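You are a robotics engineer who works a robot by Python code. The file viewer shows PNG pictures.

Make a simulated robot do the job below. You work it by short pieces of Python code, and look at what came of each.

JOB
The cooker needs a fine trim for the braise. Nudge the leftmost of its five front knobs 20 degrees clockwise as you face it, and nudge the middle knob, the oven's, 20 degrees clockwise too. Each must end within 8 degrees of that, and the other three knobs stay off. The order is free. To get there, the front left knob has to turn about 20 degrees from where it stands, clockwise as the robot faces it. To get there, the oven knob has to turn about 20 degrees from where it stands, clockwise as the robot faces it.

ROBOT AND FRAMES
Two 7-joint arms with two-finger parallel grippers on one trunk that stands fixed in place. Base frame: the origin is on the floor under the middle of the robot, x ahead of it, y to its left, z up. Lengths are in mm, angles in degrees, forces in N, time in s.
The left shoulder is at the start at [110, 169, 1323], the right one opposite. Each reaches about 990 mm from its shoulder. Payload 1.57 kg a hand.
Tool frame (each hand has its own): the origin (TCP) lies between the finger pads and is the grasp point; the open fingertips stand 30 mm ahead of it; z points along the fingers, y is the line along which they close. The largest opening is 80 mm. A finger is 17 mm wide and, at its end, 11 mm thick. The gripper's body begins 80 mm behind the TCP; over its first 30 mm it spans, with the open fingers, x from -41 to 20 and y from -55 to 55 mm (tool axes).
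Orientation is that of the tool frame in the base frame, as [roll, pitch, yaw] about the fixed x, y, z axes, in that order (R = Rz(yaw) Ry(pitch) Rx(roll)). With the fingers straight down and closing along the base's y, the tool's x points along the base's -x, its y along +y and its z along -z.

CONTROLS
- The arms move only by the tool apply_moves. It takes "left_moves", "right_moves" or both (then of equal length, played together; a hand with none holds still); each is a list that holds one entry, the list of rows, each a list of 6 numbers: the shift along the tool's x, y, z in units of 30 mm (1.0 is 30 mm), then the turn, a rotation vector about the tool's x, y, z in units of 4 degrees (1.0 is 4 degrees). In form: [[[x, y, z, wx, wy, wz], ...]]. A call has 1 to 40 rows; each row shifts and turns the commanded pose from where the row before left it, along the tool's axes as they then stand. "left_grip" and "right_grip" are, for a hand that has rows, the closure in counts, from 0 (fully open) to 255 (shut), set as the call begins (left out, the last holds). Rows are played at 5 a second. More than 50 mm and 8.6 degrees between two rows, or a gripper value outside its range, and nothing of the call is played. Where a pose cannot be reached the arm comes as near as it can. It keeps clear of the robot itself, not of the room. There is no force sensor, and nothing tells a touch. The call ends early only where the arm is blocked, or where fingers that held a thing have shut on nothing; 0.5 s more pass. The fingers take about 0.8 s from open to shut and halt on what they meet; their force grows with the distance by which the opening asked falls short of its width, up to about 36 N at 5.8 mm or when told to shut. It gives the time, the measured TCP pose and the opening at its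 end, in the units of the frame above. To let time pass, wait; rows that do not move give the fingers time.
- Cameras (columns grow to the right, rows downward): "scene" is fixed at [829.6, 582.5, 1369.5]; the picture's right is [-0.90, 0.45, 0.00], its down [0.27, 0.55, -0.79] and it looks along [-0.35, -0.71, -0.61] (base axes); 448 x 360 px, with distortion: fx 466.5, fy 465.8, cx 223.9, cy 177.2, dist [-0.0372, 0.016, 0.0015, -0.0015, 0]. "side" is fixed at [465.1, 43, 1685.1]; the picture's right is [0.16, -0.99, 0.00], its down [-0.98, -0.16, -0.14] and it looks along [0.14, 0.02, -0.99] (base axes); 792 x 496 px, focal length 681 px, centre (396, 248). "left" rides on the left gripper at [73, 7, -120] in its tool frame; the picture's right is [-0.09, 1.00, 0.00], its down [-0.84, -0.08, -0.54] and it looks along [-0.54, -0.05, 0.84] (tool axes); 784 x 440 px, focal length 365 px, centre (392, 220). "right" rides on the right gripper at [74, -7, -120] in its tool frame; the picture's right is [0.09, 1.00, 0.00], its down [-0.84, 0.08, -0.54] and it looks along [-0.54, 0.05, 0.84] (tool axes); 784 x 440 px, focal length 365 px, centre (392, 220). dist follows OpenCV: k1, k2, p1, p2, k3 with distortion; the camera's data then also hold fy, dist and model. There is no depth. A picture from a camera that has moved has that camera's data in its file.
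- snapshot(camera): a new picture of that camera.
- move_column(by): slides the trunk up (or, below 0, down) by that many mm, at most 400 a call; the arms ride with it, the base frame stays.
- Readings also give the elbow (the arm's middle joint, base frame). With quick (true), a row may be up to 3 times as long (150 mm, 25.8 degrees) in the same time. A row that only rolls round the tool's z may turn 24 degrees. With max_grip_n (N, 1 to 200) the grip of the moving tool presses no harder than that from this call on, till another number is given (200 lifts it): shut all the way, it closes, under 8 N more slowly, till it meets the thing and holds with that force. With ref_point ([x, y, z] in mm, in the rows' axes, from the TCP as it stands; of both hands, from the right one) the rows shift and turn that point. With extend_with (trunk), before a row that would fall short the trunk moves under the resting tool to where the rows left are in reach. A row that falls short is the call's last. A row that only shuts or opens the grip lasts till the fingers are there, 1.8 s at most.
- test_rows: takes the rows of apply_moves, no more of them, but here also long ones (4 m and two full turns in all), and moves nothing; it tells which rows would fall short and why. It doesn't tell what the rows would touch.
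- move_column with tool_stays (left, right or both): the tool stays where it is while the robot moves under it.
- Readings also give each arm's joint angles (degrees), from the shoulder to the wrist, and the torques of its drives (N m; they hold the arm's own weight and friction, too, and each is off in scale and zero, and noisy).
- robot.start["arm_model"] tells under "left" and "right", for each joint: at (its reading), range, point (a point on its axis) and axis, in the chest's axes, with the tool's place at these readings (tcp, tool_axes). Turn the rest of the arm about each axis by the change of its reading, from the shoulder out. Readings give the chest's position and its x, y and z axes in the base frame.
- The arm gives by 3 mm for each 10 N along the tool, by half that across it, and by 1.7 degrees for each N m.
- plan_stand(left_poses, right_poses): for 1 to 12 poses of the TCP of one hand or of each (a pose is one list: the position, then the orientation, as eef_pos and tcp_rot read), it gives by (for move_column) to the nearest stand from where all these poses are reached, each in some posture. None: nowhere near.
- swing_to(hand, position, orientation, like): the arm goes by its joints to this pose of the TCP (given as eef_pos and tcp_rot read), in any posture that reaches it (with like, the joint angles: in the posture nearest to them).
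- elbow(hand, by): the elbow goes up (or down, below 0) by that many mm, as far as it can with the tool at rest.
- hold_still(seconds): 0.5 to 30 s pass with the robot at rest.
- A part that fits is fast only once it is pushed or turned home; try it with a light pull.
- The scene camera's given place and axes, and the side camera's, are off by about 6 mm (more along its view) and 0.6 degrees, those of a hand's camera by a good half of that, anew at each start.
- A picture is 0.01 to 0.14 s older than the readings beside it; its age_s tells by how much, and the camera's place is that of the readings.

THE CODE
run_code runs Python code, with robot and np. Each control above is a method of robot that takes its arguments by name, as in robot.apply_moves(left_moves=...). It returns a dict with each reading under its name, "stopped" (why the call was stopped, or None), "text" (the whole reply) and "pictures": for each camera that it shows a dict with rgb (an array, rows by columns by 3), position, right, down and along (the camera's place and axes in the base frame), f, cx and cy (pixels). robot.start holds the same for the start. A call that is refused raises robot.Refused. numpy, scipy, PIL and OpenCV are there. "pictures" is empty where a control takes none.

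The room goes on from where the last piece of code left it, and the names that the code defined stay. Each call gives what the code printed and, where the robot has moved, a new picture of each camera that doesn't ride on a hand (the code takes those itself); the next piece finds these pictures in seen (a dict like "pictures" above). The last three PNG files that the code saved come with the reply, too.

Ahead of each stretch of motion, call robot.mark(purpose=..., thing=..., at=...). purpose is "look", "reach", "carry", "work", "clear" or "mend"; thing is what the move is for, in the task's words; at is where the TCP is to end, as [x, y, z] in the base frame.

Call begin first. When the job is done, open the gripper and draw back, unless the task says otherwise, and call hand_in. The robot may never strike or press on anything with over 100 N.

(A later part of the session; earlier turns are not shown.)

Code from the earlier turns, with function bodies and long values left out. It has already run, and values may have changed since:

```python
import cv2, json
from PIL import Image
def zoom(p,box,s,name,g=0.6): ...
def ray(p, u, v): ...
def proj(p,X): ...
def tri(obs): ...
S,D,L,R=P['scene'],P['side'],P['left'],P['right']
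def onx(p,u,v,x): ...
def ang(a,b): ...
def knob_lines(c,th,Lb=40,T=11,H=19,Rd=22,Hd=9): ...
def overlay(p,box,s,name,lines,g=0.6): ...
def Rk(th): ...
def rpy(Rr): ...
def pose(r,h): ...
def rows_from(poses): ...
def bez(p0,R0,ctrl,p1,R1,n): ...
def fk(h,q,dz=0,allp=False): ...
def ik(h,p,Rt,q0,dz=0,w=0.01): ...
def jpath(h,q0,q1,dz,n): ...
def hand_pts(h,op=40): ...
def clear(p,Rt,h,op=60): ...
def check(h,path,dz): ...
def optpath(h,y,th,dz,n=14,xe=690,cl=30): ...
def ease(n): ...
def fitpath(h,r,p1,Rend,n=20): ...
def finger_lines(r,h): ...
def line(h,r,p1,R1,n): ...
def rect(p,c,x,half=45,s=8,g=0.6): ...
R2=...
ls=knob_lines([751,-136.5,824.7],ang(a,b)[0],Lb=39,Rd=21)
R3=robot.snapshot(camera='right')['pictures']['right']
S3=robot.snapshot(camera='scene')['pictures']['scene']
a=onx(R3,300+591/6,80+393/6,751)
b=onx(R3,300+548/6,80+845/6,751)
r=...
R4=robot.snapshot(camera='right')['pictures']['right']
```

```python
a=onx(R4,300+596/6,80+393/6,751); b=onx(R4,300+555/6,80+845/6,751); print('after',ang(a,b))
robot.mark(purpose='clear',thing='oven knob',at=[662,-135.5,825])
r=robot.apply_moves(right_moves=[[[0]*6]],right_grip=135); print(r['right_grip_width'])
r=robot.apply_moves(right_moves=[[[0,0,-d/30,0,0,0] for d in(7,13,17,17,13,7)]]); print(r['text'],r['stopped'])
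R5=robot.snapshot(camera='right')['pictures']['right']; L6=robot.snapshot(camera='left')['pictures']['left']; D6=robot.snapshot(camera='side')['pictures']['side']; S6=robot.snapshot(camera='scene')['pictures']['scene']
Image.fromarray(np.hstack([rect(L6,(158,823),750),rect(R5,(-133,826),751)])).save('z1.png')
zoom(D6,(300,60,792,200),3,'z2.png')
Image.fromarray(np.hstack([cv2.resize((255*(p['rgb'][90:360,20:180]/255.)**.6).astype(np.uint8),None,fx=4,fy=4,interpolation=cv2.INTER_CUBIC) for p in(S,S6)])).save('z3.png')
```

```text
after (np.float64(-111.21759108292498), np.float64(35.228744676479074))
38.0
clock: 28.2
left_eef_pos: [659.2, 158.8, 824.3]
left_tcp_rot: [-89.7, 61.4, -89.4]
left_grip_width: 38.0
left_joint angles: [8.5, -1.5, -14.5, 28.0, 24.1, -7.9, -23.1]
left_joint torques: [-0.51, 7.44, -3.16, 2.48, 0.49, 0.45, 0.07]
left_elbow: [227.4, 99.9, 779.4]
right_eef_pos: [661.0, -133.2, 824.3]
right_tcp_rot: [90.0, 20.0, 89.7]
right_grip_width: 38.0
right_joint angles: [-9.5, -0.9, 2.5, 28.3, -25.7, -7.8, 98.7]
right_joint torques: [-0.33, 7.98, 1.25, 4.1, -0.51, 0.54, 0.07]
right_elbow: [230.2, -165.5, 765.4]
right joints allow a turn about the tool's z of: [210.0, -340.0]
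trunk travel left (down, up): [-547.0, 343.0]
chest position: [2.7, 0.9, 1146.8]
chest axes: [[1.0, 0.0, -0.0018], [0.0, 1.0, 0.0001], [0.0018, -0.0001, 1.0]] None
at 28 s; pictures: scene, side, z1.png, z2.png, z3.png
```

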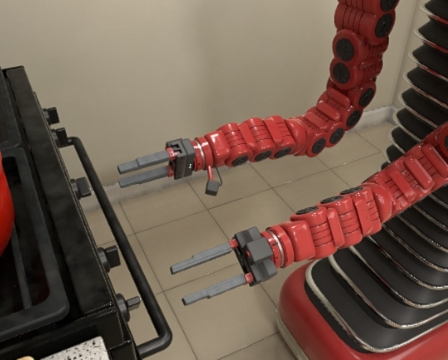

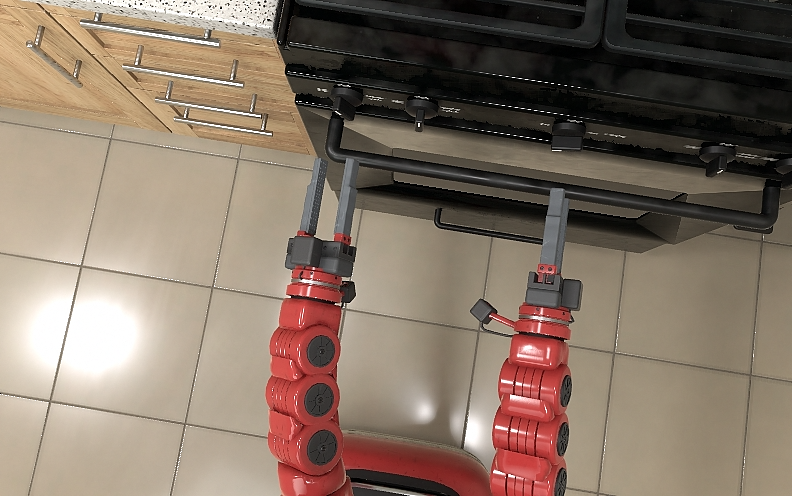

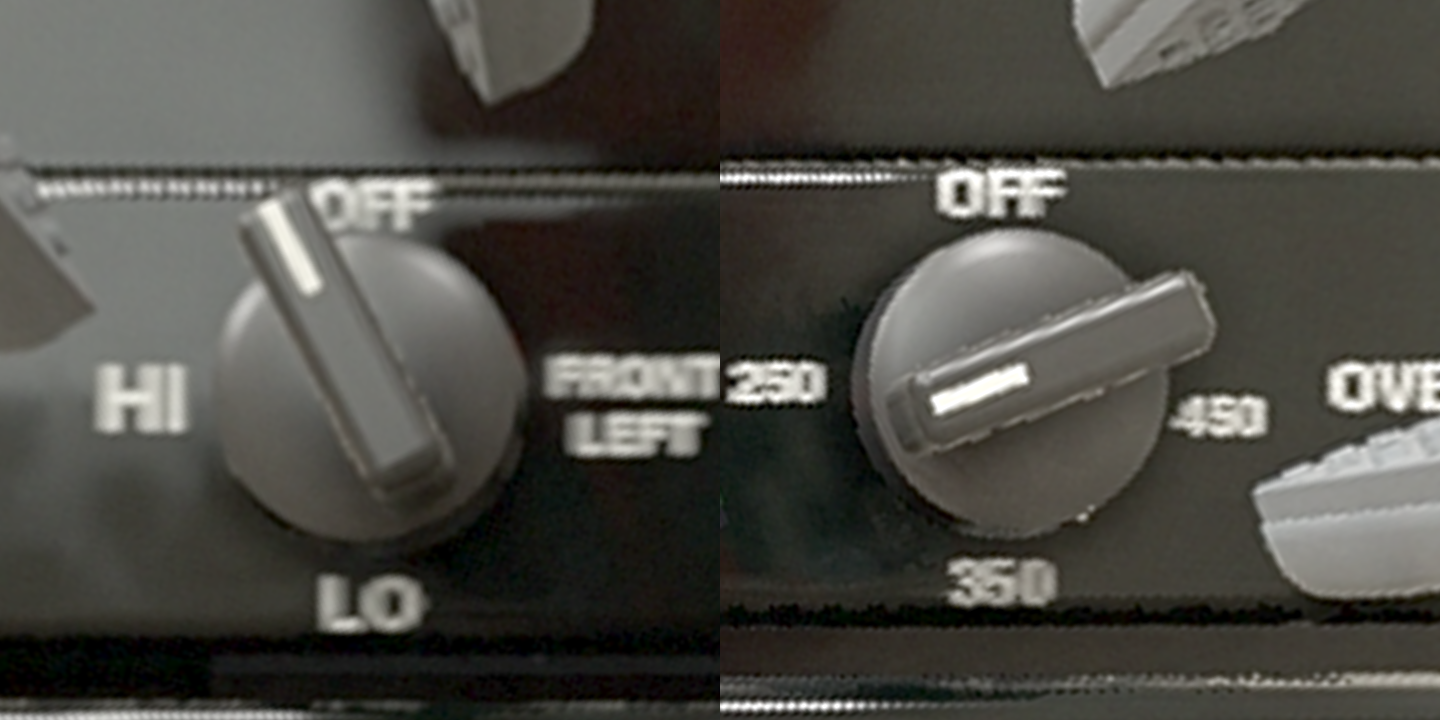

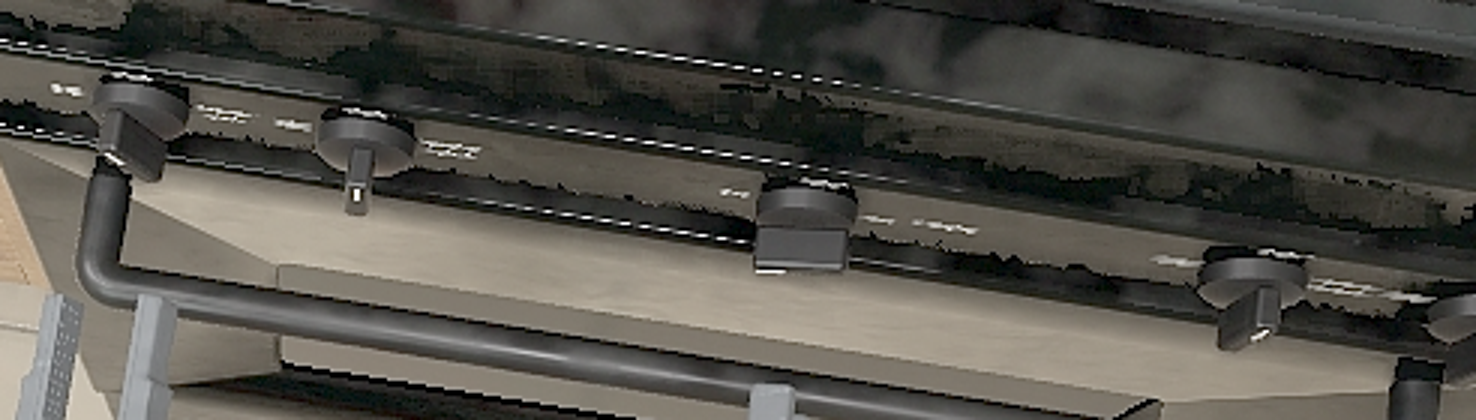

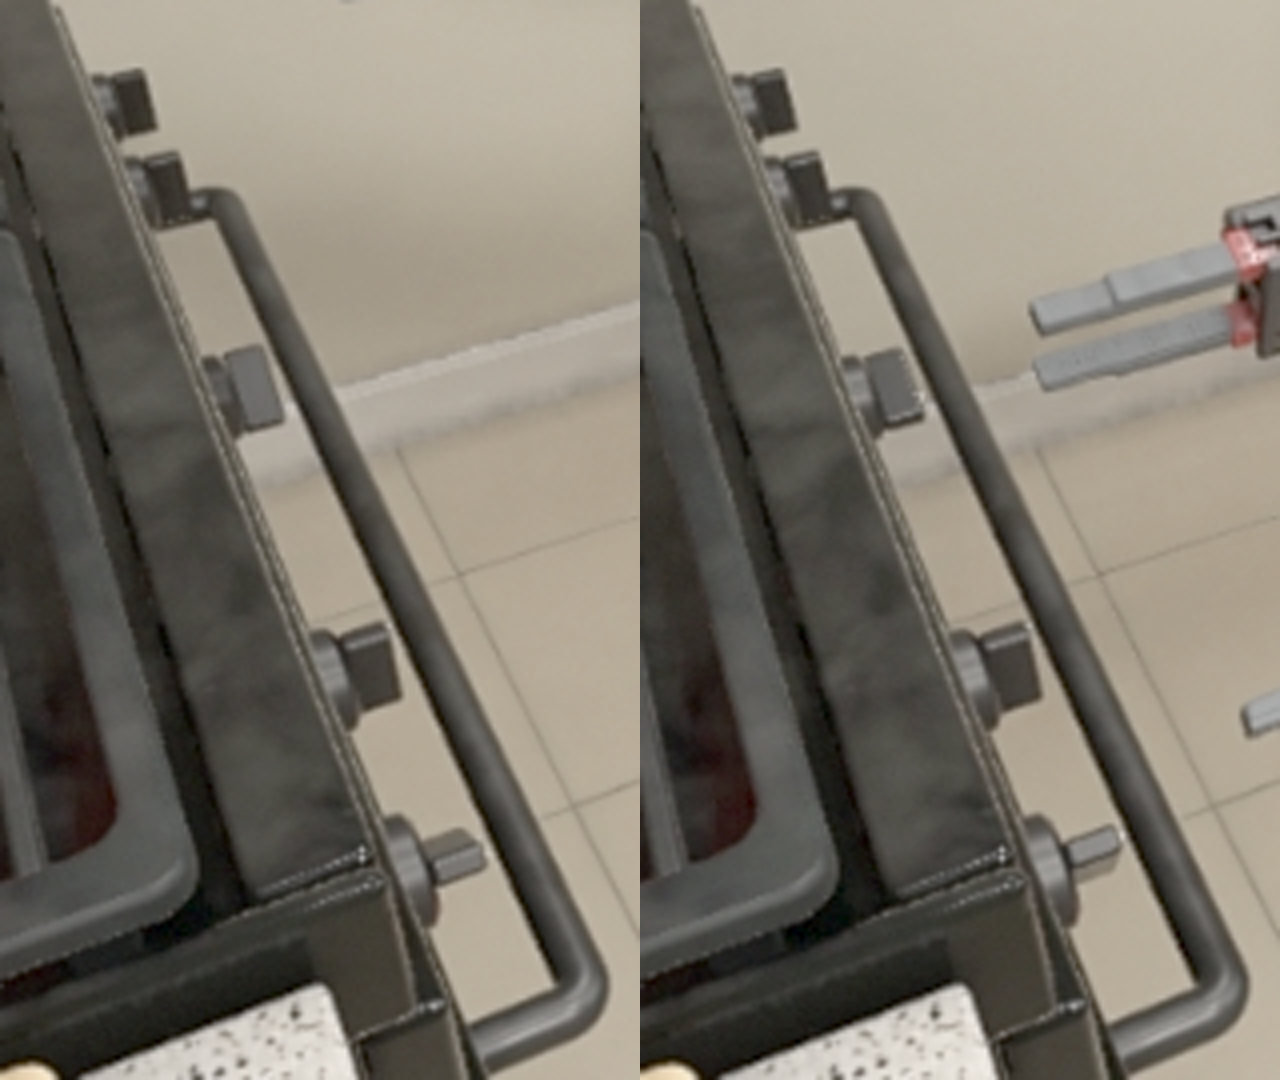

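Request:
hand_in()

```text
Handed in.
```

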